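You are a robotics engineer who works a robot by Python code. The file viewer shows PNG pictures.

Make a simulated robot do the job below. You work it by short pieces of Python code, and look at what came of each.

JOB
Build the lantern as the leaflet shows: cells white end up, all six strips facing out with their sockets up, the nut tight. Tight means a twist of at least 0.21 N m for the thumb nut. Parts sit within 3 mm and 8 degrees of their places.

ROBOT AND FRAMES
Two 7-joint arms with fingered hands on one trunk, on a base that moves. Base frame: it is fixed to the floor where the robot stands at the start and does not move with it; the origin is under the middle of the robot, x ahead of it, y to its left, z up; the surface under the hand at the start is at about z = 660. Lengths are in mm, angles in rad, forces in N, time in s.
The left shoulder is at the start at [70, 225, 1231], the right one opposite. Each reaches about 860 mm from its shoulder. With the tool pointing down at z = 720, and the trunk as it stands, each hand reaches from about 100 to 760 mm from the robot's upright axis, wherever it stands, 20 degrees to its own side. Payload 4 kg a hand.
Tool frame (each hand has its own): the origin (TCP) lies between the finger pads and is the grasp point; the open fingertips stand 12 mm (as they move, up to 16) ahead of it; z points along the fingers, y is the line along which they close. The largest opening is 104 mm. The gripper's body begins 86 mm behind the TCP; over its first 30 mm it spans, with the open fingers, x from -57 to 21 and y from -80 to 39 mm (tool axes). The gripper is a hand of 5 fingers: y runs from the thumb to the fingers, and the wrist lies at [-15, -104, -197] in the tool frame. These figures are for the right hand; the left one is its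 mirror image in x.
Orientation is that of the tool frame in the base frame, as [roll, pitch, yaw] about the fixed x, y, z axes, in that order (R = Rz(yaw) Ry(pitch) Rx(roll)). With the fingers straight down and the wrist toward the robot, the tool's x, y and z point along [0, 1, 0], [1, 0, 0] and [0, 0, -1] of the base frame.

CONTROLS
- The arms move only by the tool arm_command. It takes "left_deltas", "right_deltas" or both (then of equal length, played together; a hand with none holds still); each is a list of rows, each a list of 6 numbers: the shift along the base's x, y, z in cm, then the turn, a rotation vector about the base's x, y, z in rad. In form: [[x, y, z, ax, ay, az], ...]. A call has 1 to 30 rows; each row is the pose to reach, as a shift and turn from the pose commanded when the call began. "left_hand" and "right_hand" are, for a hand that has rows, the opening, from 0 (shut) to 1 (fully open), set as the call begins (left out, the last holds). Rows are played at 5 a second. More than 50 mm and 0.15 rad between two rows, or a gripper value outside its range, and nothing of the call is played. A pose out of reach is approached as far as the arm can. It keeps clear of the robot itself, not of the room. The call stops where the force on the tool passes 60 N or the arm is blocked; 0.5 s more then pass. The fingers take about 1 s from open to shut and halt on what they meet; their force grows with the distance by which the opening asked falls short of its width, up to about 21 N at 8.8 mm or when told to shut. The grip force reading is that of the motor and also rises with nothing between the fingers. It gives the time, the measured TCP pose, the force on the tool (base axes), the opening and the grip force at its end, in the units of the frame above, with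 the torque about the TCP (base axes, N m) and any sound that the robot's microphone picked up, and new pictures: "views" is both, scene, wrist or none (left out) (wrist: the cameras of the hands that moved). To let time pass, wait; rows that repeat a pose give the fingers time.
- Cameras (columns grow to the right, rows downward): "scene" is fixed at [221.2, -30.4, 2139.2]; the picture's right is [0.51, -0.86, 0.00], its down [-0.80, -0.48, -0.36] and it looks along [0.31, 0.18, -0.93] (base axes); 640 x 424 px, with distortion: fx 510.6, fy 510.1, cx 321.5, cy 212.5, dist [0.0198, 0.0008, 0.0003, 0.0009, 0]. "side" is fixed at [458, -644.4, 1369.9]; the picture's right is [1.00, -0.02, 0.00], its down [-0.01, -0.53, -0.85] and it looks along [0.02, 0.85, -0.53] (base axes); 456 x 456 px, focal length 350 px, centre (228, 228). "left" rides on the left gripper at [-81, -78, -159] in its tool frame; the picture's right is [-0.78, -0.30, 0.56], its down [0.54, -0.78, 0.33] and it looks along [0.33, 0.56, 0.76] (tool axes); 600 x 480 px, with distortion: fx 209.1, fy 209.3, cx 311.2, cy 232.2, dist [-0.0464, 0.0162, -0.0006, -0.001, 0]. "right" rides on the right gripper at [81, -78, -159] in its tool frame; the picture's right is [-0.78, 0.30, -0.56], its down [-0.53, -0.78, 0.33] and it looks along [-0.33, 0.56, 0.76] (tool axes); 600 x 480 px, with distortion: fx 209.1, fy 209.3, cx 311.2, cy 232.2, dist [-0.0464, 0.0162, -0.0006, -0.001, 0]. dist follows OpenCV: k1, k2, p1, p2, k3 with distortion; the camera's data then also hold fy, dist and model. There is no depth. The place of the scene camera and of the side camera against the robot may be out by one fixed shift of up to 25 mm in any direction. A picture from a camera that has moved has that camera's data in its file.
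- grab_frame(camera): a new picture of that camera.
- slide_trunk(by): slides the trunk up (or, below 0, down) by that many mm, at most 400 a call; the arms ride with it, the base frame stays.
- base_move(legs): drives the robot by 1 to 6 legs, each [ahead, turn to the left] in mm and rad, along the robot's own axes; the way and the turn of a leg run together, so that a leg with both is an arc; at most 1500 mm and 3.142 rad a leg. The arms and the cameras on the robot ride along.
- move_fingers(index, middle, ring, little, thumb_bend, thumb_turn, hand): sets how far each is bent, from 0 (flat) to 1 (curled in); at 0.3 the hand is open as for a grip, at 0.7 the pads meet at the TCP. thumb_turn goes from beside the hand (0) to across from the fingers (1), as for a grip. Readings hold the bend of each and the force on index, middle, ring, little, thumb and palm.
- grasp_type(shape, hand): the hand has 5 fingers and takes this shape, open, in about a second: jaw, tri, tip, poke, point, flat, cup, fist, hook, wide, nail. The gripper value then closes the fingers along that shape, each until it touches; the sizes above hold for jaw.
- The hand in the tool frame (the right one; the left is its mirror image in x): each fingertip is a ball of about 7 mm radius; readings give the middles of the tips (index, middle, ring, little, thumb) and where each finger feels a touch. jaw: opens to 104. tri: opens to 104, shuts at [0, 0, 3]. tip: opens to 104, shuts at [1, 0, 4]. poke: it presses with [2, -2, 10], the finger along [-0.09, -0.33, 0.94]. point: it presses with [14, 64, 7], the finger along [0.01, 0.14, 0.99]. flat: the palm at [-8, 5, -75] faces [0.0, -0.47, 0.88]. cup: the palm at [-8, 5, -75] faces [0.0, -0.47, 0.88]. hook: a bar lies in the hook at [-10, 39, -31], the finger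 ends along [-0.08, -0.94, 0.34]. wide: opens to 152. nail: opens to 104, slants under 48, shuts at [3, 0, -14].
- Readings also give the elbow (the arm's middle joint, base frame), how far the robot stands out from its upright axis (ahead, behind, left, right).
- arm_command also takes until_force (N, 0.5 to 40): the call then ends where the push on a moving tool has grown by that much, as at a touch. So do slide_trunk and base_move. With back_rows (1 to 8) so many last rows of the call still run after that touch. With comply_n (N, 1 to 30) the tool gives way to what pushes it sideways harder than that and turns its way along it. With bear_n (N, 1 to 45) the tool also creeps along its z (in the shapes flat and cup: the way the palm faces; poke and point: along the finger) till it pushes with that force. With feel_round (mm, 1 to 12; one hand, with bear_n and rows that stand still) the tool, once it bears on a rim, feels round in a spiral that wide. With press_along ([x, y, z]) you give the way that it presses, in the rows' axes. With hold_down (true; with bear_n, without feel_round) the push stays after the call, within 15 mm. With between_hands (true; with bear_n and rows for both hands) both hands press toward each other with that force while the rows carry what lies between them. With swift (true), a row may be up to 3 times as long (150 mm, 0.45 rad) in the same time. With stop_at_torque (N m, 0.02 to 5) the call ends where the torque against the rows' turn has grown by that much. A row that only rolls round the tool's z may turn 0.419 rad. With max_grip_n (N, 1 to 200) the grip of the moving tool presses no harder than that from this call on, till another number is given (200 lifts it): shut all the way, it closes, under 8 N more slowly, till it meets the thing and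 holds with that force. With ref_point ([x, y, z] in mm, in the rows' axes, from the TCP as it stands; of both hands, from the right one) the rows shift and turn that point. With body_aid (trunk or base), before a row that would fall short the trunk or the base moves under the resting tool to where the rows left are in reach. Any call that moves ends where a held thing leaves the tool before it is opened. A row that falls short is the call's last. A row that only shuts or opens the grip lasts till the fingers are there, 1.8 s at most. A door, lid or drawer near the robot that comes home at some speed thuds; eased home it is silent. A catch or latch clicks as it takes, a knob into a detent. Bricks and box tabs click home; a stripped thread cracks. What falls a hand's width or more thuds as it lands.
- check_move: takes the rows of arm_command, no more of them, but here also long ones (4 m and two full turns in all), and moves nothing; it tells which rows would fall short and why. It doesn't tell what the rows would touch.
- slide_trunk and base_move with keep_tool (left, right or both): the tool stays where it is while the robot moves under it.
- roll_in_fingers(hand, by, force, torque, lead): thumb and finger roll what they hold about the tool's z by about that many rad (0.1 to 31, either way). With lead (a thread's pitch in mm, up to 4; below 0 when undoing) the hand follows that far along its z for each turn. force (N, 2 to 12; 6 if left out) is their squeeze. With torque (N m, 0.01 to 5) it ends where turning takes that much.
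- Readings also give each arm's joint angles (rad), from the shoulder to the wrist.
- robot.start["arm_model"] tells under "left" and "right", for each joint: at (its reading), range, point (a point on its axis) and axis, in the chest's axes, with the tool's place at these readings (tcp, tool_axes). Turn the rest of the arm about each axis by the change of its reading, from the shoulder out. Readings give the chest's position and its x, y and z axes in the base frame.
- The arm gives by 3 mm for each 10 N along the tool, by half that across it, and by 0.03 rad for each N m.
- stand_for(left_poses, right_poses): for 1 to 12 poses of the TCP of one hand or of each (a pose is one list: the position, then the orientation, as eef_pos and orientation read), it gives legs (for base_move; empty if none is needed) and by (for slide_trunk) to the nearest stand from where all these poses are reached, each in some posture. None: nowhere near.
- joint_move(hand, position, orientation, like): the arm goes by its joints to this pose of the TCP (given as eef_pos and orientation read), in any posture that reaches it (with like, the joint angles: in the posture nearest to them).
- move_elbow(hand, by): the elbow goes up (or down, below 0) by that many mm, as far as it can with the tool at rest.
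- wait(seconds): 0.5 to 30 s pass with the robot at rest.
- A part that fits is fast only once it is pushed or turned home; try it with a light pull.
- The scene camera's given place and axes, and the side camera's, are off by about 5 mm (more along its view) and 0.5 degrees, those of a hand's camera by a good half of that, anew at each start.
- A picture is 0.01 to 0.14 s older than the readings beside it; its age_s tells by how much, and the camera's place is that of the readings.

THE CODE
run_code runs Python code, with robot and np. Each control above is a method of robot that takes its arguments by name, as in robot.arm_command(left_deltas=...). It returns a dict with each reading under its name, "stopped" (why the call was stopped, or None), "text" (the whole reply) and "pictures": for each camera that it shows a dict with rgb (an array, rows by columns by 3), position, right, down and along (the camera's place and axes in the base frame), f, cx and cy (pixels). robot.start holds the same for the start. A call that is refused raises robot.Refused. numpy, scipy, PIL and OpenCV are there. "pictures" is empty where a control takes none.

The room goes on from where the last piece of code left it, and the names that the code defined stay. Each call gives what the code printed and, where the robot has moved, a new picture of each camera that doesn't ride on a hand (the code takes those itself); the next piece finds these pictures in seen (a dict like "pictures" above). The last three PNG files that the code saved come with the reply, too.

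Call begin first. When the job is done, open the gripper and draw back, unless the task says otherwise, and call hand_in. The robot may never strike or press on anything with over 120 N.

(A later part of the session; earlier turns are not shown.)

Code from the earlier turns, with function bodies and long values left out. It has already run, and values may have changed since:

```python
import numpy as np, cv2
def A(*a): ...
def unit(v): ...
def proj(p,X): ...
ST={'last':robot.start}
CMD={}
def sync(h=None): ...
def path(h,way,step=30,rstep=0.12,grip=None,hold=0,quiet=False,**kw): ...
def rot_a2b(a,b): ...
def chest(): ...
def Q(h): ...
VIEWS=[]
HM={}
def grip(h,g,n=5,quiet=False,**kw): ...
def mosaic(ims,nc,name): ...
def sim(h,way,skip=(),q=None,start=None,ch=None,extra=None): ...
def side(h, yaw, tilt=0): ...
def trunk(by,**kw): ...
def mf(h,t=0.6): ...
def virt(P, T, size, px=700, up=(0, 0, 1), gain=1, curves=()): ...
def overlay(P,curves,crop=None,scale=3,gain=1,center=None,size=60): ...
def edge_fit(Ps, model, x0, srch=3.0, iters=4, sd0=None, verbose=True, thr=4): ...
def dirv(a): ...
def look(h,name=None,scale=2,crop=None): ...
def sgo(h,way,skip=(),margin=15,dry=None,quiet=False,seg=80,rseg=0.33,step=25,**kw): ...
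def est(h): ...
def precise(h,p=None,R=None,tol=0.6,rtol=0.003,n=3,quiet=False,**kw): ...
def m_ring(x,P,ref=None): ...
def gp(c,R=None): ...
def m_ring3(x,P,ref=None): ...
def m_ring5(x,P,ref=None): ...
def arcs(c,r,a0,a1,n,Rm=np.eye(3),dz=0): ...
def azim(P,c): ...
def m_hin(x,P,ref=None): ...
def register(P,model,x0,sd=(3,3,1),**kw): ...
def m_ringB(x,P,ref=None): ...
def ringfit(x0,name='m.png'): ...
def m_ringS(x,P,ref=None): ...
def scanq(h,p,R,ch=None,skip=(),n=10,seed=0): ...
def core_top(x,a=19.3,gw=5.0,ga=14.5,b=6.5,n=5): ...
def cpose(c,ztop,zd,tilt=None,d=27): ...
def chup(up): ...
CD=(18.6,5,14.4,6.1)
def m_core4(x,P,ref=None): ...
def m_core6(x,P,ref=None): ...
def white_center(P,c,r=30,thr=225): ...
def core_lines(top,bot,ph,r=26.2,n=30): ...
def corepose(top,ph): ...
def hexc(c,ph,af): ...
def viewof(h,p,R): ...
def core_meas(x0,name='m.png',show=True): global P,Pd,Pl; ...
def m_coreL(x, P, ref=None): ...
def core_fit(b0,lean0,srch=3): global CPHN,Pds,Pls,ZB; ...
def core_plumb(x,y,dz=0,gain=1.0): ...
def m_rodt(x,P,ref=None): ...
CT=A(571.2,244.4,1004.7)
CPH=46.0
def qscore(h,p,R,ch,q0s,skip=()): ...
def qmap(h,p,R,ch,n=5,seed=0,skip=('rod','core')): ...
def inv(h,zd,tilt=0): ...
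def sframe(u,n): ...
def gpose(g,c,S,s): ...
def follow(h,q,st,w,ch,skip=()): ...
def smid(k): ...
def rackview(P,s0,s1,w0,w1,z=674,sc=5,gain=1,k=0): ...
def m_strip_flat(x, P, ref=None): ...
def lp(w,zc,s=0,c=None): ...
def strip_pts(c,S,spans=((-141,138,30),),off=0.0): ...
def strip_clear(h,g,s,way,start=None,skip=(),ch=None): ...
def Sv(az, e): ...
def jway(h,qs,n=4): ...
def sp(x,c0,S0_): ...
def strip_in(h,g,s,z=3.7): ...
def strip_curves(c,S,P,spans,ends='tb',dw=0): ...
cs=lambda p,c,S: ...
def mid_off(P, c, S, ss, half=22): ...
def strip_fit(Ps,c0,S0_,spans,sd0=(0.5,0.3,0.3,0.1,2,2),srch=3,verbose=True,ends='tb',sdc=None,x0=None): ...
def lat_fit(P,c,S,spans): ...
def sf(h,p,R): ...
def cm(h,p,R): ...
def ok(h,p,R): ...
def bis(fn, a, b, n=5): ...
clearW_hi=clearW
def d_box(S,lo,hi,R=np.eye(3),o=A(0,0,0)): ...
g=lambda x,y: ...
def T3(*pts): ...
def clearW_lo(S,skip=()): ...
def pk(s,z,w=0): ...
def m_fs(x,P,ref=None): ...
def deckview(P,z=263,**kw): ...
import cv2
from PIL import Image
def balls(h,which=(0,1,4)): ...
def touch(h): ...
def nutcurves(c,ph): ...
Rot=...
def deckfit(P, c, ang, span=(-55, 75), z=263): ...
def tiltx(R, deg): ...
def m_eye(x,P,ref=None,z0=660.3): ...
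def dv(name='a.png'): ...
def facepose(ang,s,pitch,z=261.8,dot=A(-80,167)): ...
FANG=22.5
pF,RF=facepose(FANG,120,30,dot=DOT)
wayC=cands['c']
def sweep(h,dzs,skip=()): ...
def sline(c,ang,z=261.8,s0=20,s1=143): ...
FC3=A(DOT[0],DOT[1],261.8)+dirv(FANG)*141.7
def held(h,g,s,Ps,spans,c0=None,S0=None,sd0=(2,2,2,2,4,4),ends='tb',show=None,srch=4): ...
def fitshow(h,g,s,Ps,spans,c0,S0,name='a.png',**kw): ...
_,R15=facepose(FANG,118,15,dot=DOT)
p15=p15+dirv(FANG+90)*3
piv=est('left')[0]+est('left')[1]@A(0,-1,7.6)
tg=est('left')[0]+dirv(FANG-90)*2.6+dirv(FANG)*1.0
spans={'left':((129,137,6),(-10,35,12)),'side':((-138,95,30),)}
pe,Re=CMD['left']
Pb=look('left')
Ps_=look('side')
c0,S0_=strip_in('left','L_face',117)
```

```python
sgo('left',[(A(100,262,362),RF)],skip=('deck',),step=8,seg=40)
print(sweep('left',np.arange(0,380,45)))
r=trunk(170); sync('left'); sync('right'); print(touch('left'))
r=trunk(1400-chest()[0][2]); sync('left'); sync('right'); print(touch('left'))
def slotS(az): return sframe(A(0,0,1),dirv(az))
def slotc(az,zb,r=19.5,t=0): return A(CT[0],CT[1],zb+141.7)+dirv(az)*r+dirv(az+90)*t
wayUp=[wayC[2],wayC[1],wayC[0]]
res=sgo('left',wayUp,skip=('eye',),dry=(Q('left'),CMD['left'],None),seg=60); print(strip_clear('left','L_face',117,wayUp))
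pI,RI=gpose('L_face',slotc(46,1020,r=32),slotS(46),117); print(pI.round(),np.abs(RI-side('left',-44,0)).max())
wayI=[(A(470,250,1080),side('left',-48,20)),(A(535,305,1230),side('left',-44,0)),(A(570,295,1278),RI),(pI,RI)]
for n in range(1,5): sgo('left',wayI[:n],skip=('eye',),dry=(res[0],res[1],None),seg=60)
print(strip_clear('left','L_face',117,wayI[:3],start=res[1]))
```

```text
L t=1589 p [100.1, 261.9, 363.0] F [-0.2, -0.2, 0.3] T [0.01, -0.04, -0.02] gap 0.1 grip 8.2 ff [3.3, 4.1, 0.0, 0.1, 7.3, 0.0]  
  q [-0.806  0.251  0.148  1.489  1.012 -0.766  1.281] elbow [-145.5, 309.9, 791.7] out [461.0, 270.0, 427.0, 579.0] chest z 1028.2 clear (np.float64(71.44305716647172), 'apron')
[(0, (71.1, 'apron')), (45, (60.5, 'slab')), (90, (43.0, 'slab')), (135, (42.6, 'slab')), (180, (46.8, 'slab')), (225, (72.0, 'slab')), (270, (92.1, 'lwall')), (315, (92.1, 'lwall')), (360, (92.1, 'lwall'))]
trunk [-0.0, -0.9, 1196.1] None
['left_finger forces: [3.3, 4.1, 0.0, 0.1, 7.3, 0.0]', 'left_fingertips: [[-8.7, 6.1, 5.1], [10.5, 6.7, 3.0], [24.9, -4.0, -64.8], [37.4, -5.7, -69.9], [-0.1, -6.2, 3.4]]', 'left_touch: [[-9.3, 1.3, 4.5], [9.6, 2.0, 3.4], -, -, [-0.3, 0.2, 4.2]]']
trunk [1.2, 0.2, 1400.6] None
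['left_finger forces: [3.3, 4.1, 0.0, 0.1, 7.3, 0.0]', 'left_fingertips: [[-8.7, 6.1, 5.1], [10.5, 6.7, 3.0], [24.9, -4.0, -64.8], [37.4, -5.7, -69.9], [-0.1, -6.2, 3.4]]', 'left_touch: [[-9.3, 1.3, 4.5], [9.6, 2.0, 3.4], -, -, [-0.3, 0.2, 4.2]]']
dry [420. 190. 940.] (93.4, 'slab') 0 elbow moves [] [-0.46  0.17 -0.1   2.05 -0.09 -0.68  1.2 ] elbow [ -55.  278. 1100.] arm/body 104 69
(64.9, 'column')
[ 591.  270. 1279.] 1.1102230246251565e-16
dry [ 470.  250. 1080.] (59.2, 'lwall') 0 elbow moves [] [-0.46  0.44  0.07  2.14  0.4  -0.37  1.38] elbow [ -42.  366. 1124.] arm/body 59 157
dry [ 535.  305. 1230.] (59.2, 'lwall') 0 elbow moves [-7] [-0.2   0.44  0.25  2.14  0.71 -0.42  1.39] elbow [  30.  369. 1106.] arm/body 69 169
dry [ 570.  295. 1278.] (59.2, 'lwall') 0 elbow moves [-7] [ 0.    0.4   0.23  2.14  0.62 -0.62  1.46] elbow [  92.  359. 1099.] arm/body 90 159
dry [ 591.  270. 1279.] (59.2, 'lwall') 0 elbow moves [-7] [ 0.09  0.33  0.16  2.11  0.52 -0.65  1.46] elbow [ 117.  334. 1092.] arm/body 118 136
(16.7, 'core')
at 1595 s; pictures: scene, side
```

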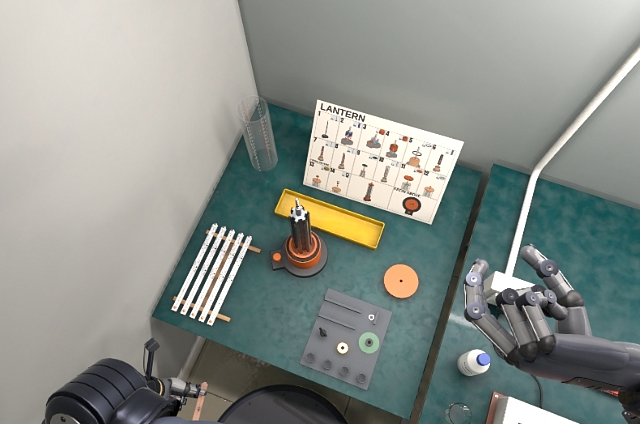

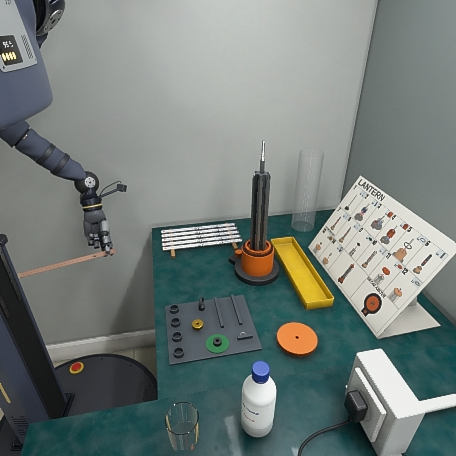

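```python
def okgrip(h,thr=1.0):
    import re
    t=[l for l in ST['r']['text'].split('\n') if l.startswith(h+'_finger forces')][0]
    f=eval(t.split(':')[1]); return f[0]>thr and f[1]>thr*0.5 and f[4]>thr
for w in wayUp+wayI[:2]:
    sgo('left',[w],skip=('eye',),step=16,seg=60)
    print(touch('left')[2])
    assert okgrip('left')
clearW=clearW_hi
Pb=look('left'); Ps_=look('side')
c0,S0_=strip_in('left','L_face',117)
mosaic([overlay(Pb,strip_curves(c0,S0_,Pb,spans['left']),center=c0+S0_[:,0]*90,size=60,scale=5.87,gain=1.6),overlay(Ps_,strip_curves(c0,S0_,Ps_,spans['side']),center=c0,size=70,scale=5.03,gain=1.2)],2,'a.png')
```

```text
L t=1598 p [208.9, 240.3, 781.2] F [-0.1, -0.6, 1.1] T [-0.01, 0.01, 0.01] gap 0.1 grip 7.8 ff [3.5, 3.9, 0.0, 0.0, 7.3, 0.0]  
  q [-0.705  0.267  0.068  1.758  0.597 -0.829  1.337] elbow [-120.0, 313.0, 1144.8] out [461.0, 270.0, 376.0, 579.0] chest z 1400.6 clear (np.float64(97.91944214606667), 'lwall')
left_touch: [[-8.2, 0.8, 4.3], [8.9, 1.8, 2.5], -, -, [0.1, -1.0, 3.7]]
L t=1602 p [329.1, 221.0, 860.3] F [-0.2, -0.1, 0.3] T [-0.01, -0.01, 0.01] gap 0.1 grip 8.0 ff [3.5, 4.0, 0.0, 0.0, 7.4, 0.1]  
  q [-0.552  0.264 -0.019  1.96   0.265 -0.859  1.265] elbow [-80.6, 309.6, 1117.5] out [461.0, 270.0, 370.0, 580.0] chest z 1402.3 clear (np.float64(106.33748786000504), 'lwall')
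left_touch: [[-7.9, 1.3, 4.2], [9.0, 2.1, 2.7], -, -, [0.4, -1.6, 4.2]]
L t=1605 p [418.5, 190.1, 942.2] F [-0.1, 0.8, -0.2] T [0.0, 0.01, 0.02] gap 0.1 grip 8.0 ff [3.7, 3.6, 0.1, 0.0, 7.3, 0.0]  
  q [-0.457  0.199 -0.124  2.049 -0.12  -0.675  1.255] elbow [-54.3, 287.1, 1104.8] out [461.0, 270.0, 347.0, 580.0] chest z 1403.4 clear (np.float64(98.35217654847006), 'core')
left_touch: [[-8.6, 0.3, 3.9], [8.9, 1.8, 3.2], -, -, [-0.3, -1.6, 3.7]]
L t=1609 p [470.7, 251.3, 1081.2] F [-0.2, -0.2, -0.5] T [0.02, -0.02, 0.01] gap 0.1 grip 7.5 ff [3.8, 3.6, 0.0, 0.0, 7.3, 0.1]  
  q [-0.456  0.45   0.072  2.135  0.398 -0.361  1.391] elbow [-43.6, 370.2, 1126.0] out [490.0, 270.0, 438.0, 579.0] chest z 1402.0 clear (np.float64(55.302594273411415), 'lwall')
left_touch: [[-7.6, 0.7, 3.3], [8.6, 1.2, 2.7], -, -, [-0.5, -1.7, 3.3]]
L t=1613 p [535.4, 304.9, 1230.2] F [0.8, 0.7, 0.9] T [0.02, 0.02, -0.03] gap 0.1 grip 8.0 ff [3.9, 3.7, 0.0, 0.0, 7.5, 0.0]  
  q [-0.211  0.466  0.232  2.136  0.663 -0.391  1.457] elbow [28.8, 376.9, 1113.9] out [557.0, 270.0, 445.0, 580.0] chest z 1403.4 clear (np.float64(60.078970185632585), 'lwall')
left_touch: [[-8.3, 0.8, 3.5], [8.3, 1.6, 3.5], -, -, [-0.5, -1.4, 4.2]]
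at 1613 s; pictures: scene, side, a.png
```

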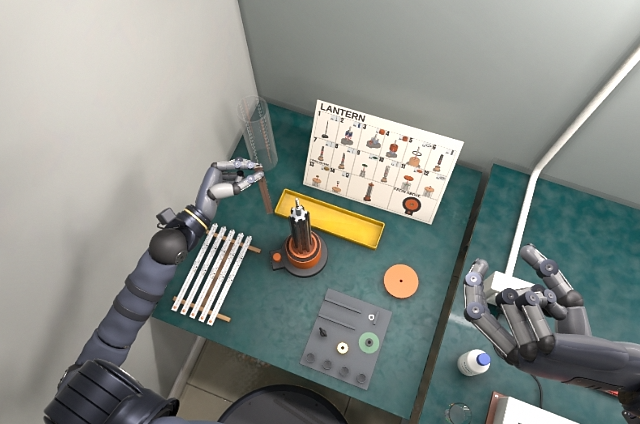

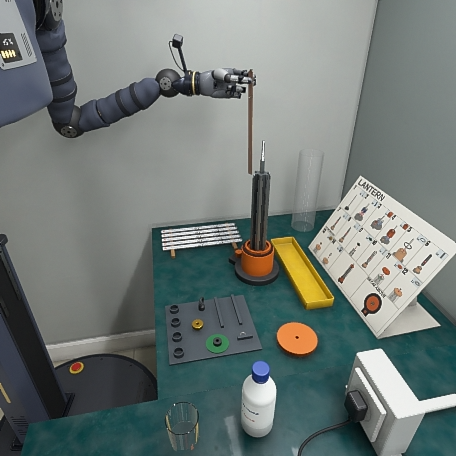

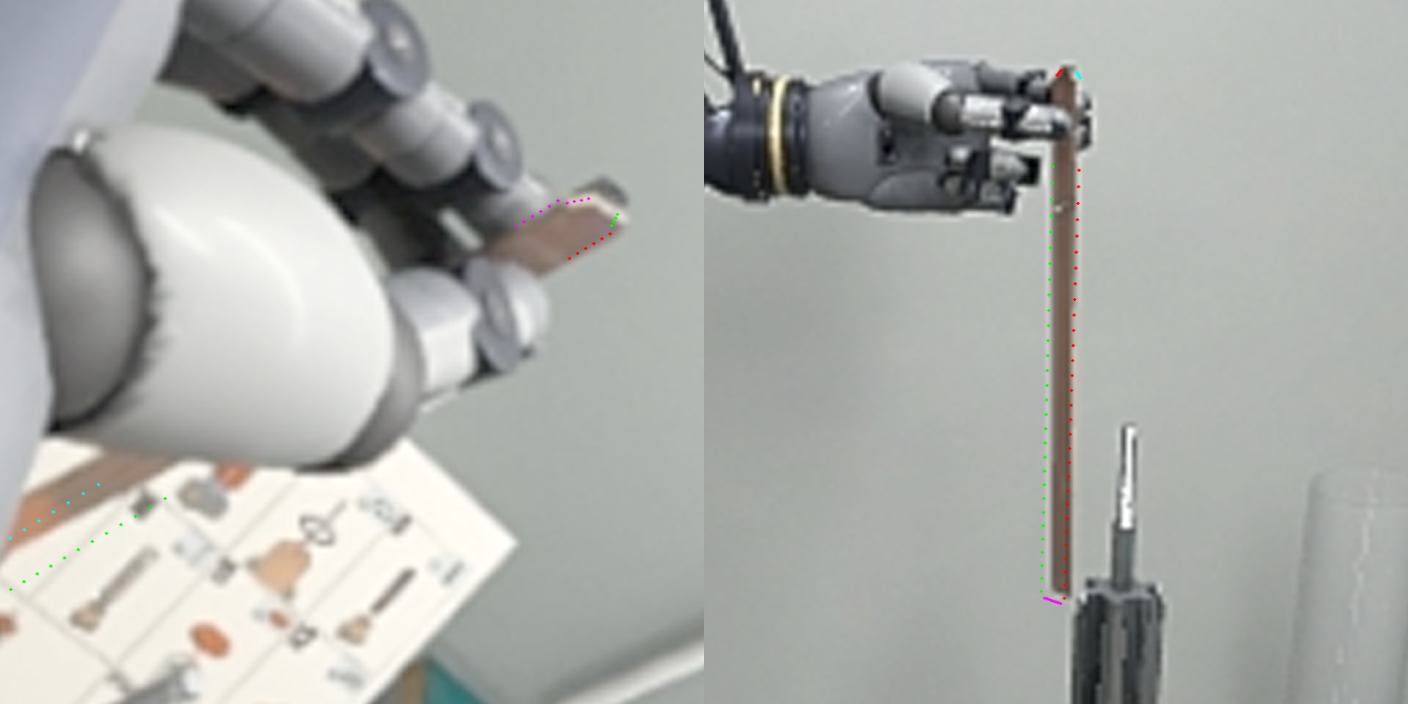

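```python
def campose(h,p,R):
    P=dict([v for v in VIEWS if v.get('h')==h and 'rgb' in v][-1]); p0,R0=P['tcp']; M=R@R0.T
    return dict(P,position=p+M@(P['position']-p0),right=M@P['right'],down=M@P['down'],along=M@P['along'])
def sees(P,X,m=25):
    X=np.atleast_2d(X)
    if ((X-P['position'])@P['along']).min()<30: return False
    uv=proj(P,X)
    return all(m<u<600-m and m<v<480-m and HM[P['h']][int(v),int(u)] for u,v in uv)
Pr=look('right')
tgtX=np.array([A(CT)+A(dx,dy,dz) for dx in (-30,30) for dy in (-30,30) for dz in (-15,25)])
print(Q('right').round(2), CMD['right'][0].round(), CMD['right'][1].round(2))
cands_=[]
for fam,f in (('inv',inv),('nor',side)):
  for zd in range(10,131,15):
    for tilt in (0,20,40,60):
      R=f('right',zd,tilt); P0=campose('right',A(0,0,0.),R)
      for az in (290,305,320,335):
        for eln in (20,35,50):
          for d in (170,220):
            cp=A(CT)+d*(dirv(az)*np.cos(np.radians(eln))+A(0,0,np.sin(np.radians(eln))))
            p=cp-P0['position']
            hp=[p+R@A(v) for v in ((0,0,10),(0,-40,-60),(0,40,-60),(-40,0,-60),(0,-60,-120))]
            dm=min(np.hypot(*(x[:2]-A(578,251))) for x in hp)
            if dm<95: continue
            if not sees(campose('right',p,R),tgtX): continue
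            cands_.append((fam,zd,tilt,az,eln,d,p.round(),round(dm)))
print(len(cands_))
for c in cands_:
    if c[3]>=305 and c[5]==170 or (c[0]=='inv'): print(c)
```

```text
[ 2.04  1.07 -1.19  1.75 -0.32  0.96  1.01] [ 429. -120. 1667.] [[-0.02 -0.77  0.64]
 [-0.06  0.64  0.76]
 [-1.   -0.02 -0.06]]
15
('inv', 25, 60, 290, 50, 220, array([ 720.,  243., 1077.]), 100)
('inv', 40, 60, 305, 50, 220, array([ 716.,  282., 1077.]), 98)
('inv', 55, 60, 320, 50, 220, array([ 701.,  318., 1077.]), 98)
('inv', 70, 60, 335, 50, 220, array([ 678.,  349., 1077.]), 98)
('inv', 115, 20, 290, 20, 220, array([ 499.,  176., 1101.]), 106)
('inv', 130, 20, 305, 20, 220, array([ 519.,  160., 1101.]), 106)
at 1613 s; pictures: none, as the robot has not moved
```

```python
cands_=[]
for zd in range(10,101,15):
    for tilt in (20,35,50,65):
      R=inv('right',zd,tilt); P0=campose('right',A(0,0,0.),R)
      for az in (275,290,305,320):
        for eln in (25,35,45,55):
          for d in (200,250,300):
            cp=A(CT)+d*(dirv(az)*np.cos(np.radians(eln))+A(0,0,np.sin(np.radians(eln))))
            p=cp-P0['position']
            hp=[p+R@A(v) for v in ((0,0,10),(0,-40,-60),(0,40,-60),(-40,0,-60),(0,-60,-120))]
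            dm=min(np.hypot(*(x[:2]-A(578,251))) for x in hp)
            if dm<100: continue
            if not sees(campose('right',p,R),tgtX): continue
            cands_.append((zd,tilt,az,eln,d,p,round(dm)))
print(len(cands_))
for zd,tilt,az,eln,d,p,dm in cands_:
    if d==300 and az<300: continue
    R=inv('right',zd,tilt)
    m,e,q=sim('right',[(A(560,0,1330),inv('right',(zd+50)/2,tilt*0.6)),(p+A(0,-40,60),R),(p,R)],())
    print(zd,tilt,az,eln,d,p.round(),dm,m,round(e,3),q.round(2))
```

```text
78
10 65 275 35 200 [ 708.  181. 1011.] 104 (41.5, 'core') 0.231 [ 1.13 -0.2  -1.38  0.44 -1.41  0.71  1.6 ]
10 65 275 35 250 [ 712.  140. 1039.] 127 (76.5, 'rod') 0.117 [ 1.24 -0.34 -1.43  0.09 -1.11  0.84  1.33]
10 65 275 45 250 [ 709.  168. 1073.] 111 (71.6, 'rod') 0.143 [ 1.29 -0.21 -1.52  0.44 -1.22  0.76  1.63]
10 65 290 55 250 [ 743.  209. 1101.] 133 (84.5, 'rod') 0.332 [ 1.28 -0.2  -1.4   0.44 -1.38  0.79  1.71]
25 35 275 25 250 [ 716.  162. 1085.] 107 (84.6, 'rod') 0.0 [ 1.24 -0.1  -1.61  0.56 -0.67  0.5   0.71]
25 50 275 25 250 [ 705.  156. 1041.] 106 (71.4, 'rod') 0.143 [ 1.22 -0.23 -1.55  0.3  -0.85  0.73  0.91]
25 65 275 25 250 [ 684.  146. 1002.] 103 (39.9, 'core') 0.159 [ 1.18 -0.33 -1.43  0.09 -1.04  0.97  1.04]
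25 65 290 35 250 [ 734.  180. 1039.] 125 (51.5, 'rod') 0.316 [ 1.23 -0.34 -1.33  0.09 -1.14  0.99  1.11]
25 65 290 45 250 [ 724.  206. 1073.] 108 (62.3, 'rod') 0.301 [ 1.28 -0.34 -1.36  0.09 -1.13  0.99  1.18]
25 65 305 55 250 [ 746.  255. 1101.] 132 (55.9, 'rod') 0.479 [ 1.26 -0.2  -1.37  0.44 -1.27  0.89  1.46]
25 65 305 55 300 [ 763.  231. 1142.] 145 (82.3, 'rod') 0.408 [ 1.35 -0.19 -1.42  0.44 -1.15  0.94  1.44]
40 50 290 25 250 [ 723.  194. 1041.] 104 (27.5, 'rod') 0.257 [ 1.14 -0.18 -1.28  0.44 -1.14  0.91  0.84]
40 65 290 25 250 [ 705.  179. 1002.] 100 (35.2, 'rod') 0.34 [ 1.2  -0.34 -1.54  0.09 -0.88  1.12  0.86]
40 65 305 35 250 [ 745.  224. 1039.] 123 (32.3, 'rod') 0.454 [ 1.24 -0.18 -1.52  0.44 -0.97  0.99  1.1 ]
40 65 305 35 300 [ 769.  190. 1068.] 153 (49.5, 'rod') 0.474 [ 1.32 -0.34 -1.6   0.09 -0.76  1.17  0.92]
40 65 305 45 250 [ 729.  247. 1073.] 107 (37.4, 'rod') 0.443 [ 1.29 -0.19 -1.54  0.44 -0.96  0.99  1.16]
40 65 305 45 300 [ 749.  218. 1108.] 128 (68.5, 'rod') 0.418 [ 1.38 -0.34 -1.63  0.09 -0.74  1.18  0.99]
40 65 305 55 300 [ 726.  251. 1142.] 104 (81.9, 'rod') 0.412 [ 1.43 -0.19 -1.65  0.44 -0.79  1.03  1.21]
40 65 320 55 300 [ 760.  281. 1142.] 144 (77.1, 'rod') 0.554 [ 1.39 -0.19 -1.55  0.44 -0.9   1.01  1.23]
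55 35 305 25 300 [ 764.  208. 1106.] 139 (55.2, 'rod') 0.363 [ 1.24 -0.14 -1.37  0.44 -0.75  1.02  0.42]
55 50 305 25 250 [ 731.  235. 1041.] 101 (23.3, 'rod') 0.411 [ 1.21 -0.18 -1.5   0.44 -0.83  1.02  0.65]
55 50 305 25 300 [ 757.  198. 1062.] 139 (51.0, 'rod') 0.422 [ 1.29 -0.14 -1.61  0.44 -0.65  1.05  0.62]
55 50 305 35 300 [ 742.  219. 1107.] 116 (55.8, 'rod') 0.39 [ 1.35 -0.34 -1.62  0.09 -0.61  1.23  0.57]
55 65 305 25 300 [ 744.  179. 1023.] 138 (59.6, 'rod') 0.478 [ 1.37 -0.16 -1.92  0.44 -0.46  1.11  0.78]
55 65 305 35 300 [ 729.  200. 1068.] 114 (59.8, 'rod') 0.422 [ 1.44 -0.19 -1.94  0.44 -0.43  1.14  0.83]
55 65 320 35 300 [ 776.  243. 1068.] 151 (63.2, 'rod') 0.62 [ 1.38 -0.34 -1.89  0.09 -0.43  1.26  0.79]
55 65 320 45 250 [ 723.  288. 1073.] 105 (47.2, 'rod') 0.581 [ 1.38 -0.19 -1.77  0.44 -0.64  1.06  0.96]
55 65 320 45 300 [ 750.  265. 1108.] 126 (73.9, 'rod') 0.557 [ 1.48 -0.19 -1.89  0.44 -0.45  1.1   0.93]
55 65 320 55 300 [ 720.  291. 1142.] 103 (85.0, 'rod') 0.561 [ 1.51 -0.2  -1.84  0.44 -0.52  1.11  1.01]
70 20 305 25 300 [ 715.  212. 1152.] 112 (84.7, 'rod') 0.31 [ 1.32 -0.28 -1.56  0.09 -0.33  1.39  0.  ]
70 35 305 25 300 [ 715.  211. 1106.] 110 (55.8, 'rod') 0.343 [ 1.35 -0.14 -1.71  0.44 -0.38  1.19  0.25]
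70 35 320 25 300 [ 767.  259. 1106.] 137 (49.6, 'rod') 0.537 [ 1.35 -0.17 -1.69  0.44 -0.38  1.13  0.28]
70 50 305 25 300 [ 710.  200. 1062.] 110 (47.4, 'rod') 0.4 [ 1.39 -0.17 -1.9   0.44 -0.35  1.21  0.43]
70 50 320 25 300 [ 763.  248. 1062.] 137 (44.1, 'rod') 0.585 [ 1.41 -0.19 -1.92  0.44 -0.3   1.14  0.45]
70 50 320 35 300 [ 743.  264. 1107.] 114 (62.4, 'rod') 0.525 [ 1.46 -0.19 -1.91  0.44 -0.3   1.16  0.51]
70 65 320 25 300 [ 755.  226. 1023.] 135 (63.6, 'rod') 0.656 [ 1.36 -0.34 -2.17  0.09 -0.22  1.38  0.57]
70 65 320 35 300 [ 735.  242. 1068.] 112 (71.3, 'rod') 0.601 [ 1.41 -0.34 -2.12  0.09 -0.25  1.41  0.63]
85 20 320 25 300 [ 718.  250. 1152.] 110 (78.6, 'arm') 0.487 [ 1.38 -0.15 -1.72  0.44 -0.2   1.36 -0.01]
85 35 320 25 300 [ 718.  250. 1106.] 107 (61.7, 'rod') 0.524 [ 1.42 -0.18 -1.89  0.44 -0.2   1.33  0.14]
85 50 320 25 300 [ 717.  237. 1062.] 108 (56.3, 'rod') 0.562 [ 1.46 -0.2  -2.06  0.44 -0.2   1.32  0.29]
100 20 275 25 250 [ 485.  177. 1131.] 114 (79.0, 'rod') 0.0 [ 1.24 -0.15 -1.57  0.51 -0.52  1.65 -0.08]
100 35 275 25 250 [ 485.  177. 1085.] 115 (70.3, 'rod') 0.0 [ 1.25 -0.26 -1.68  0.36 -0.62  1.66  0.01]
100 35 275 35 250 [ 483.  198. 1123.] 105 (65.1, 'rod') 0.001 [ 1.31 -0.27 -1.66  0.42 -0.6   1.64  0.1 ]
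100 50 275 35 250 [ 486.  186. 1079.] 106 (65.7, 'rod') 0.02 [ 1.28 -0.34 -1.57  0.35 -0.91  1.67  0.24]
at 1613 s; pictures: none, as the robot has not moved
```

```python
cands_=[]
for zd in (-20,-5,10,25,40,55,70,85):
    for tilt in (15,30,45,60):
      R=inv('right',zd,tilt); P0=campose('right',A(0,0,0.),R)
      for az in (200,215,230,245,260):
        for eln in (20,30,40,50):
          for d in (190,230):
            cp=A(CT)+d*(dirv(az)*np.cos(np.radians(eln))+A(0,0,np.sin(np.radians(eln))))
            p=cp-P0['position']
            hp=[p+R@A(v) for v in ((0,0,10),(0,-40,-60),(0,40,-60),(-40,0,-60),(0,-60,-120))]
            dm=min(np.hypot(*(x[:2]-A(578,251))) for x in hp)
            if dm<80: continue
            if not sees(campose('right',p,R),tgtX): continue
            cands_.append((zd,tilt,az,eln,d,p,round(dm)))
print(len(cands_))
for zd,tilt,az,eln,d,p,dm in cands_:
    R=inv('right',zd,tilt)
    m,e,q=sim('right',[(A(500,-20,1330),inv('right',(zd+50)/2,tilt*0.6)),(p+A(-20,-60,60),R),(p,R)],())
    if e<0.01: print(zd,tilt,az,eln,d,p.round(),dm,m,round(e,3),q.round(2))
```

```text
44
-20 60 230 20 230 [597. 100. 987.] 103 (48.2, 'core') 0.001 [ 0.8   0.07 -1.19  1.27 -2.78  0.85  2.94]
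-20 60 230 30 230 [ 607.  113. 1023.] 91 (57.5, 'core') 0.001 [ 0.87  0.04 -1.19  1.27 -2.72  0.91  2.93]
-20 60 245 50 230 [ 673.  132. 1085.] 107 (91.5, 'rod') 0.001 [ 1.17 -0.05 -1.34  0.99 -2.41  0.81  2.89]
-5 45 245 20 190 [ 669.  144. 1015.] 82 (51.1, 'rod') 0.0 [ 1.51 -0.24 -2.51  0.95  0.03 -0.24  1.27]
-5 45 245 20 230 [ 653.  110. 1028.] 104 (69.0, 'core') 0.0 [ 1.61 -0.14 -2.51  1.18 -0.07 -0.34  1.36]
-5 45 245 30 230 [ 660.  126. 1065.] 93 (65.8, 'rod') 0.0 [ 1.69 -0.18 -2.51  1.19  0.06 -0.3   1.3 ]
-5 45 245 40 230 [ 670.  146. 1098.] 81 (68.9, 'rod') 0.001 [ 1.75 -0.23 -2.51  1.14  0.24 -0.24  1.2 ]
-5 60 245 20 230 [633. 112. 987.] 101 (48.2, 'core') 0.001 [ 1.53 -0.15 -2.51  1.03  0.22 -0.05  1.2 ]
-5 60 245 30 230 [ 640.  127. 1023.] 89 (57.5, 'core') 0.001 [ 1.62 -0.19 -2.51  1.04  1.28 -0.04  0.21]
-5 60 260 50 230 [ 699.  162. 1085.] 105 (91.7, 'rod') 0.001 [ 1.48 -0.24 -2.11  0.6  -0.98  0.41  2.12]
10 45 260 20 230 [ 685.  136. 1028.] 101 (69.1, 'core') 0.001 [ 1.32 -0.03 -1.96  0.84 -1.05  0.16  1.61]
10 45 260 30 230 [ 688.  153. 1065.] 90 (66.0, 'rod') 0.0 [ 1.43 -0.07 -2.06  0.87 -0.97  0.16  1.69]
10 60 260 20 230 [665. 132. 987.] 98 (48.2, 'core') 0.001 [ 1.22 -0.13 -1.83  0.55 -0.92  0.5   1.47]
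10 60 260 30 230 [ 668.  149. 1023.] 86 (57.6, 'core') 0.001 [ 1.3  -0.15 -1.88  0.6  -0.91  0.51  1.58]
25 15 200 20 230 [ 492.  313. 1119.] 102 (9.0, 'arm') 0.0 [ 1.36 -0.22 -2.06  1.39 -0.46 -0.61  0.69]
25 30 200 20 190 [ 530.  327. 1060.] 80 (23.2, 'arm') 0.001 [ 1.36 -0.34 -2.15  1.04 -0.34 -0.27  0.88]
25 30 200 20 230 [ 495.  314. 1073.] 101 (25.8, 'arm') 0.0 [ 1.5  -0.34 -2.25  1.27 -0.3  -0.44  1.  ]
25 30 200 30 230 [ 511.  320. 1110.] 94 (2.0, 'arm') 0.0 [ 1.59 -0.34 -2.22  1.27 -0.22 -0.38  0.98]
25 45 200 30 230 [ 503.  316. 1065.] 97 (20.8, 'arm') 0.001 [ 1.49 -0.34 -2.14  1.12  0.69 -0.17  0.13]
25 60 200 40 230 [ 507.  316. 1056.] 83 (14.8, 'arm') 0.001 [ 1.25 -0.34 -1.72  0.86 -1.54  0.56  2.06]
40 15 215 20 230 [ 477.  290. 1119.] 104 (32.4, 'arm') 0.0 [ 1.19  0.   -1.82  1.45 -0.71 -0.2   0.55]
40 30 215 20 190 [ 510.  313. 1060.] 82 (39.7, 'rod') 0.0 [ 1.22 -0.18 -1.89  1.08 -0.8   0.07  0.91]
40 30 215 20 230 [ 479.  292. 1073.] 103 (50.2, 'arm') 0.0 [ 1.37 -0.13 -2.05  1.32 -0.73 -0.12  1.01]
40 30 215 30 230 [ 493.  302. 1110.] 96 (24.1, 'arm') 0.0 [ 1.47 -0.15 -2.04  1.31 -0.69 -0.08  1.07]
40 45 215 30 230 [ 487.  296. 1065.] 99 (39.1, 'arm') 0.0 [ 1.45 -0.22 -2.06  1.16 -0.82  0.17  1.37]
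40 60 215 40 230 [ 490.  296. 1056.] 85 (35.3, 'arm') 0.0 [ 1.4  -0.32 -1.97  0.88 -0.8   0.55  1.45]
55 15 230 20 230 [ 468.  264. 1119.] 106 (60.7, 'arm') 0.0 [ 1.08  0.11 -1.62  1.4  -0.64  0.28  0.27]
55 30 230 20 230 [ 470.  266. 1073.] 105 (63.0, 'rod') 0.0 [ 1.2   0.02 -1.77  1.28 -0.73  0.33  0.64]
55 30 230 30 230 [ 481.  279. 1110.] 99 (45.6, 'arm') 0.0 [ 1.29 -0.02 -1.77  1.27 -0.71  0.35  0.7 ]
55 45 230 30 230 [ 476.  272. 1065.] 100 (55.0, 'rod') 0.0 [ 1.32 -0.12 -1.86  1.11 -0.76  0.52  0.96]
55 45 230 40 230 [ 491.  290. 1098.] 81 (35.9, 'arm') 0.0 [ 1.38 -0.17 -1.83  1.03 -0.73  0.58  0.97]
70 30 245 20 230 [ 468.  240. 1073.] 107 (62.7, 'rod') 0.0 [ 1.18  0.03 -1.68  1.13 -0.63  0.74  0.37]
70 30 245 30 230 [ 475.  255. 1110.] 101 (56.6, 'rod') 0.0 [ 1.25 -0.   -1.68  1.12 -0.61  0.75  0.44]
70 45 245 30 230 [ 472.  247. 1065.] 101 (54.7, 'rod') 0.0 [ 1.29 -0.11 -1.78  0.97 -0.68  0.86  0.66]
70 45 245 40 230 [ 482.  268. 1098.] 82 (45.0, 'rod') 0.0 [ 1.34 -0.18 -1.76  0.89 -0.66  0.91  0.69]
85 30 260 20 190 [ 479.  250. 1060.] 85 (41.3, 'rod') 0.001 [ 1.16 -0.24 -1.65  0.54 -0.57  1.26  0.1 ]
85 30 260 20 230 [ 473.  213. 1073.] 109 (62.4, 'rod') 0.0 [ 1.19 -0.05 -1.66  0.84 -0.58  1.17  0.17]
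85 30 260 30 230 [ 476.  230. 1110.] 102 (56.3, 'rod') 0.0 [ 1.25 -0.08 -1.64  0.86 -0.56  1.16  0.24]
85 45 260 30 230 [ 475.  221. 1065.] 101 (54.5, 'rod') 0.0 [ 1.27 -0.19 -1.74  0.7  -0.65  1.24  0.4 ]
85 45 260 40 230 [ 479.  244. 1098.] 82 (44.8, 'rod') 0.0 [ 1.33 -0.26 -1.73  0.64 -0.63  1.28  0.44]
at 1613 s; pictures: none, as the robot has not moved
```

```python
Rv=inv('right',68,32); pV=A(474,222,1108)
wayV=[(A(480,-60,1450),inv('right',58,10)),(A(470,60,1230),inv('right',62,22)),(pV+A(-10,-70,20),Rv),(pV,Rv)]
sgo('right',wayV,dry=(Q('right'),CMD['right'],None))
sgo('right',wayV,step=28)
sgo('left',[(A(565,300,1280),RI)],skip=('eye',),step=12,seg=60)
pI,RI=gpose('L_face',slotc(46,1020,r=36),slotS(46),117)
precise('left',pI,RI)
Pr=look('right'); Ps_=look('side'); Pc_=look('scene')
c0,S0_=strip_in('left','L_face',117)
mosaic([virt(Pr,A(CT)+A(0,0,10),130,px=750,gain=1.6)['rgb'],virt(Ps_,A(CT)+A(0,0,10),130,px=750,gain=1.3)['rgb']],2,'a.png')
```

```text
dry [ 474.  222. 1108.] (64.3, 'rod') 0 elbow moves [] [ 1.28  0.1  -1.72  1.26 -0.61  0.69  0.5 ] elbow [ 386. -238. 1306.] arm/body 201 217
R t=1624 p [473.5, 223.6, 1108.3] F [-0.3, 0.1, 0.3] T [-0.01, 0.0, -0.03] gap 36.9 grip 0.0 ff [0.0, 0.0, 0.0, 0.0, 0.0, 0.0]  
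  q [ 1.281  0.096 -1.714  1.253 -0.611  0.689  0.497] elbow [386.9, -236.0, 1303.1] out [566.0, 270.0, 449.0, 308.0] chest z 1401.2 clear (np.float64(63.047008164889306), 'rod')
L t=1625 p [564.1, 299.6, 1280.3] F [0.3, 1.1, 0.3] T [0.01, -0.05, -0.02] gap 0.1 grip 8.2 ff [4.1, 3.4, 0.0, 0.0, 7.4, 0.0]  
  q [-0.028  0.471  0.218  2.15   0.597 -0.576  1.545] elbow [82.2, 380.7, 1110.8] out [587.0, 270.0, 446.0, 308.0] chest z 1401.2 clear (np.float64(69.08353208785081), 'lwall')
precise left 2 [ 593.7  272.7 1278.7] err [ 0.22 -0.1   0.68] [-0.19  0.12 -0.12]
at 1628 s; pictures: scene, side, a.png
```

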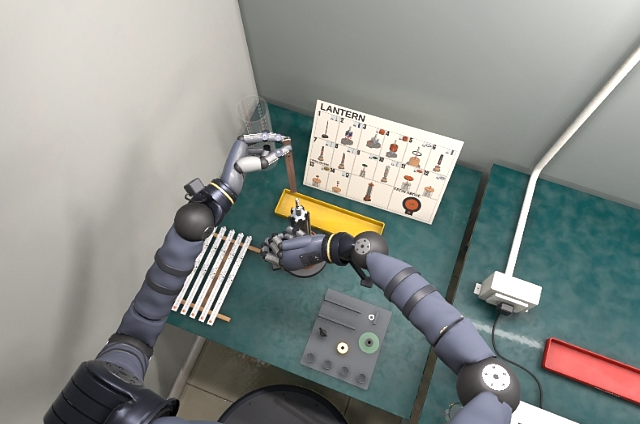

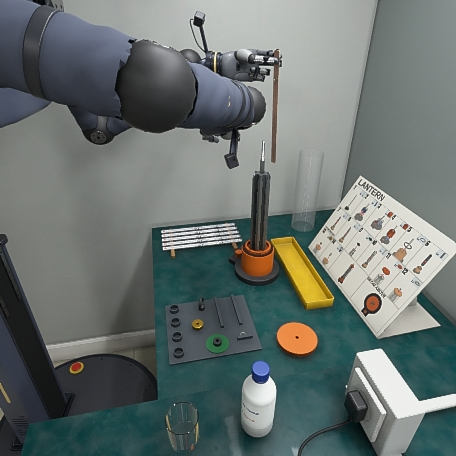

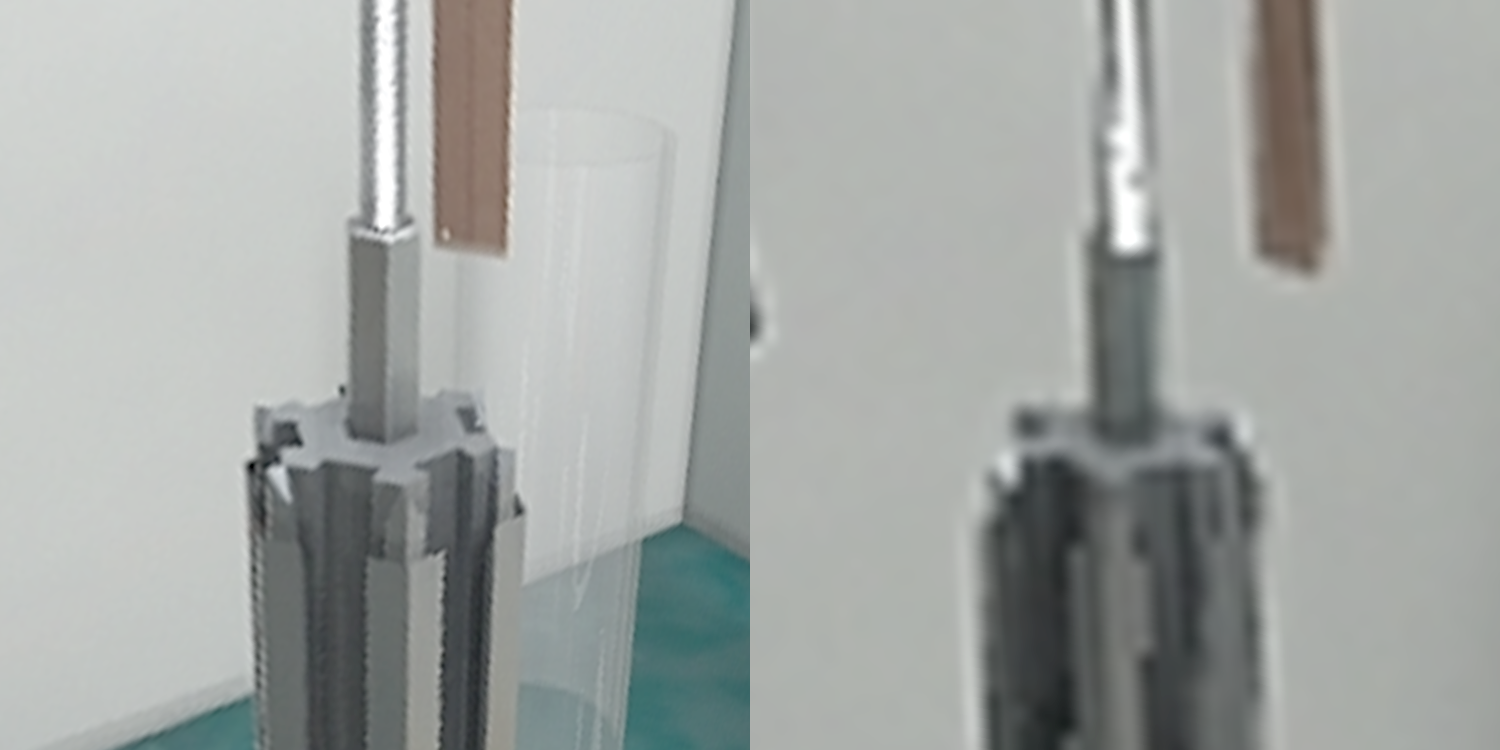

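```python
print(CD, CT, CPH)
x0=np.r_[CT,CPH,0,0] if len(CD)<0 else None
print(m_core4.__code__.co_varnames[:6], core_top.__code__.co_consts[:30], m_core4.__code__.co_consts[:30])
Image.fromarray(virt(Pr,A(CT)+A(0,0,-8),(70,60),px=1200,gain=1.8)['rgb']).save('a.png')
```

```text
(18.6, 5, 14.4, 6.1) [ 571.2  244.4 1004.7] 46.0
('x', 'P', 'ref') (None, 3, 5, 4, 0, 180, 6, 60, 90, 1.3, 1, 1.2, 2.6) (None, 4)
at 1628 s; pictures: a.png
```

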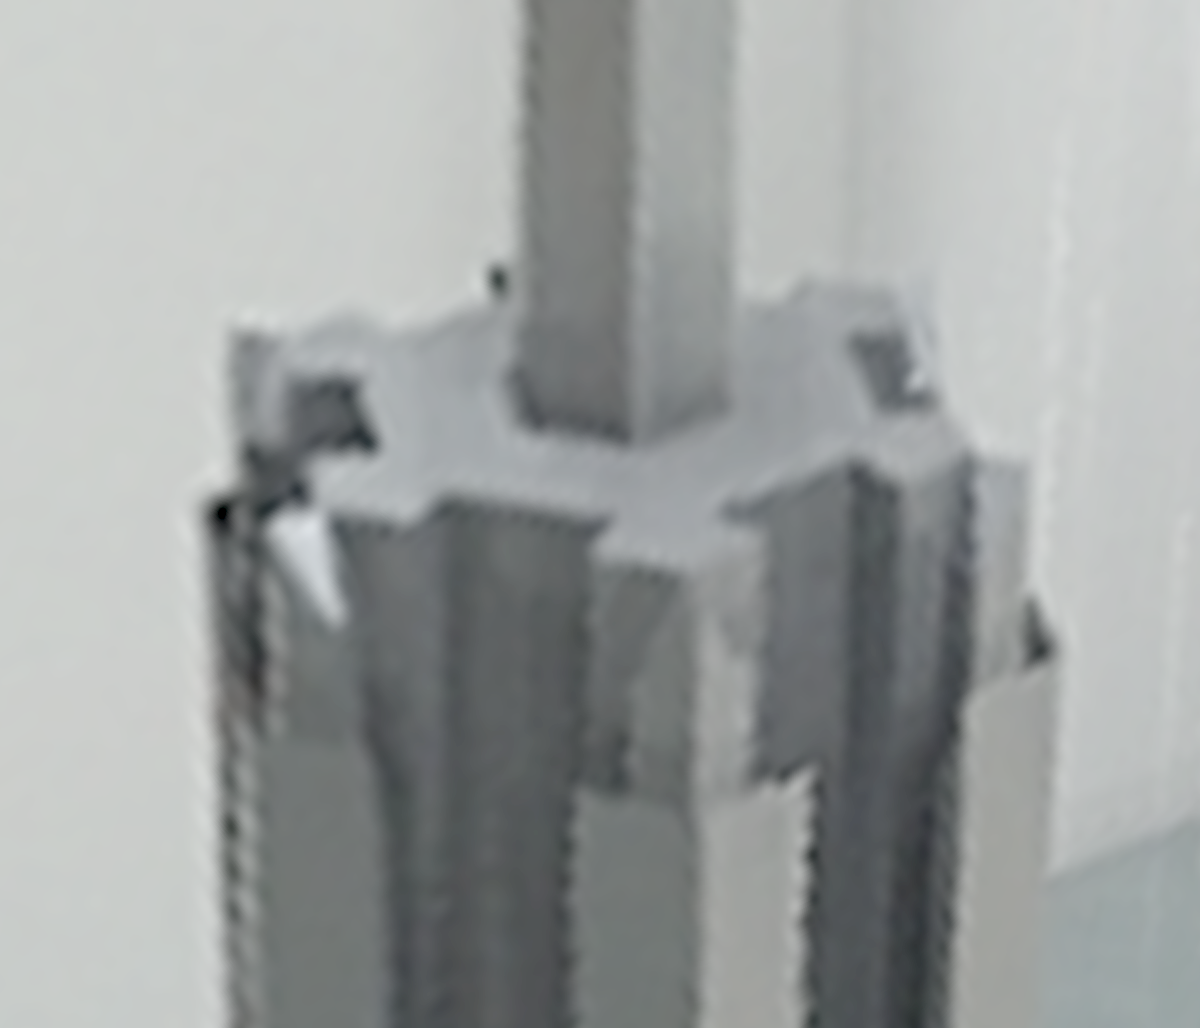

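```python
def shiftP(P,d): return dict(P,position=P['position']-A(d))
def lat(P,X0,X1,w,half=None,n=25,srch=4):
    # sideways offset (mm) and half width of a band seen between two 3D points
    X0=A(X0); X1=A(X1); mid=(X0+X1)/2; e=unit(np.cross(mid-P['position'],X1-X0)); half=half or w+srch+4
    t=np.arange(-half,half+0.01,0.1); L=X0+np.linspace(0,1,n)[:,None]*(X1-X0)
    uv=proj(P,(L[:,None,:]+t[None,:,None]*e).reshape(-1,3)).reshape(n,len(t),2).astype(np.float32)
    pr=cv2.remap(P['rgb'].astype(np.float32),uv[...,0],uv[...,1],cv2.INTER_CUBIC).mean(0)
    mmpx=np.linalg.norm(mid-P['position'])/P['f']; k=max(2,int(round(0.6*mmpx/0.1)))
    g=np.zeros(len(t)); g[k:-k]=np.linalg.norm(pr[2*k:]-pr[:-2*k],axis=1)
    def pk(c):
        m=np.abs(t-c)<=srch; i=np.where(m)[0][(g[m]*np.exp(-(t[m]-c)**2/(2*(1.5*srch)**2))).argmax()]
        j=slice(max(0,i-2*k),i+2*k+1); ww=np.clip(g[j]-0.6*g[i],0,None); return (t[j]*ww).sum()/ww.sum(),g[i]
    (a,ga),(b,gb)=pk(-w),pk(w)
    return (a+b)/2,(b-a)/2,e,min(ga,gb)
def regcore(P,verbose=True):
    Pq=dict(P,nomask=1)
    if P['h'] in ('left','right'):
        e=unit(np.cross(A(CT)-P['position'],A(0,0,1))); v=unit(np.cross(e,A(CT)-P['position']))
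        def mod(x,P_,ref=None): return m_core4(np.r_[A(CT)+e*x[0]+v*x[1],CPH+x[2]],P_)
        x=edge_fit([Pq],mod,np.zeros(3),srch=2.5,sd0=(2,2,1),verbose=verbose); d=e*x[0]+v*x[1]
    else: d=np.zeros(3)
    if P['h']!='scene':
        az=np.degrees(np.arctan2(*(P['position']-A(CT))[1::-1])); hw=max(26.8*abs(np.sin(np.radians(CPH+30+60*k-az))) for k in range(6))
        o,w,e,g=lat(shiftP(P,d),A(CT)+A(0,0,-50),A(CT)+A(0,0,-22),hw,srch=3)
        if verbose: print(P['h'],'core silhouette off %.2f hw %.1f (%.1f) g %.0f'%(o,w,hw,g))
        if P['h']=='side': d=d+e*o
    return shiftP(P,d)
Prr=regcore(Pr); Psr=regcore(Ps_)
c0,S0_=strip_in('left','L_face',117)
spans={'right':((-139,-60,16),),'side':((-139,-60,14),(-40,95,14)),'scene':((-135,60,16),)}
ims=[overlay(P,strip_curves(c0,S0_,P,spans[P['h']])+m_core4(np.r_[CT,CPH],P),center=A(CT)+A(10,10,25),size=s,scale=350/s,gain=1.5) for P,s in ((Prr,70),(Psr,25),(Pc_,25))]
mosaic(ims,2,'a.png')
```

```text
fit [0.94 0.   0.12] n 171 med px 0.03
right core silhouette off 1.08 hw 25.3 (25.1) g 34
side core silhouette off -0.74 hw 24.7 (24.6) g 151
at 1628 s; pictures: a.png
```

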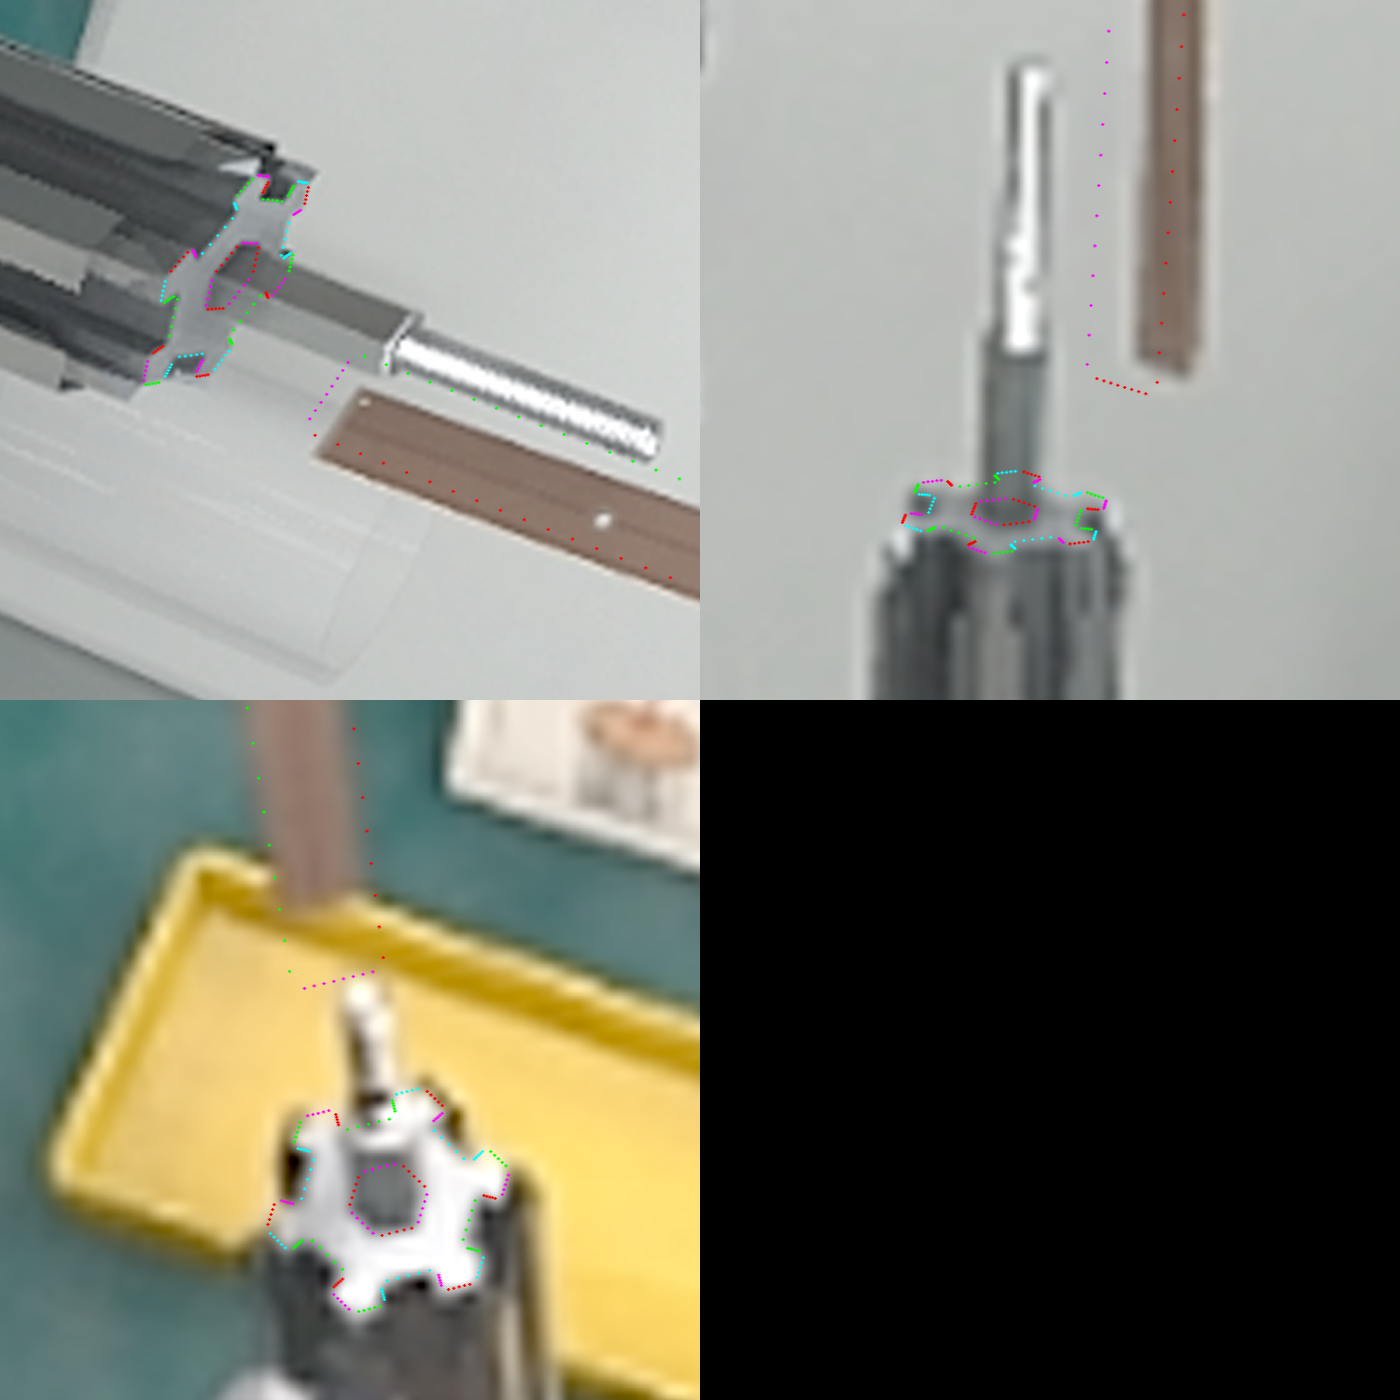

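```python
def sfit(Ps,c0,S0,spans,srch=3,sdp=(3,3,3),sda=(4,1.5,1.5),verbose=True,ends=('right','scene','side','left')):
    # params: shift of the foot (u,v,n), turn about u, v, n (deg) about the foot
    Ps=[dict(p,nomask=1,k=i) for i,p in enumerate(Ps)]; n=len(Ps); f0=c0-S0[:,0]*141.7
    def unpack(x):
        S=Rot.from_rotvec(S0@np.radians(x[3:6])).as_matrix()@S0; return f0+S0@x[:3]+S[:,0]*141.7,S
    def mod(x,P,ref=None):
        c,S=unpack(x); return strip_curves(c,S,P,spans[P['h']],'b' if P['h'] in ends else '',x[6+P['k']])
    x=edge_fit(Ps,mod,np.zeros(6+n),sd0=tuple(sdp)+tuple(sda)+tuple(0.3 if p['h'] in('left','right') else 1.0 for p in Ps),srch=srch,verbose=verbose,iters=5)
    return unpack(x)
def report(c,S,az):
    f=c-S[:,0]*141.7-A(CT); er=dirv(az); et=dirv(az+90)
    print('foot r %.1f t %.1f z %.1f | lean out %.2f side %.2f deg, yaw %.1f'%(f@er,f@et,f[2],np.degrees(S[:,0]@er),np.degrees(S[:,0]@et),(np.degrees(np.arctan2(S[1,2],S[0,2]))-az+180)%360-180))
def turned(c,S,pivot,dfoot):
    f=c-S[:,0]*141.7; dR=rot_a2b(unit(f-pivot),unit(f+dfoot-pivot)); return pivot+dR@(c-pivot),dR@S
def show3(Ps,c,S,spans,name='a.png',ctr=None):
    ctr=A(CT)+A(0,0,15) if ctr is None else ctr
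    ims=[virt(P,ctr,110,px=500,gain=1.5,curves=strip_curves(c,S,P,spans[P['h']],'b')+[np.vstack(m_core4(np.r_[CT,CPH],P))[::2]])['rgb'] for P in Ps]
    mosaic(ims,3,name)
c1,S1_=turned(c0,S0_,c0+S0_[:,0]*117,dirv(46)*12.5)
Ps3=[Prr,Psr,Pc_]
c1,S1_=sfit(Ps3,c1,S1_,spans); report(c1,S1_,46)
pe,Re=est('left'); print('pinch point in tool',(Re.T@(c1+S1_[:,0]*117-pe)).round(1))
show3(Ps3,c1,S1_,spans)
```

```text
fit [-1.4   0.36  1.94 -5.    0.67 -0.31 -0.4  -0.69 -0.27] n 142 med px 0.02
foot r 49.6 t -1.0 z 14.9 | lean out -3.20 side 0.39 deg, yaw -5.1
pinch point in tool [ 1.5 -1.   2.5]
at 1628 s; pictures: a.png
```

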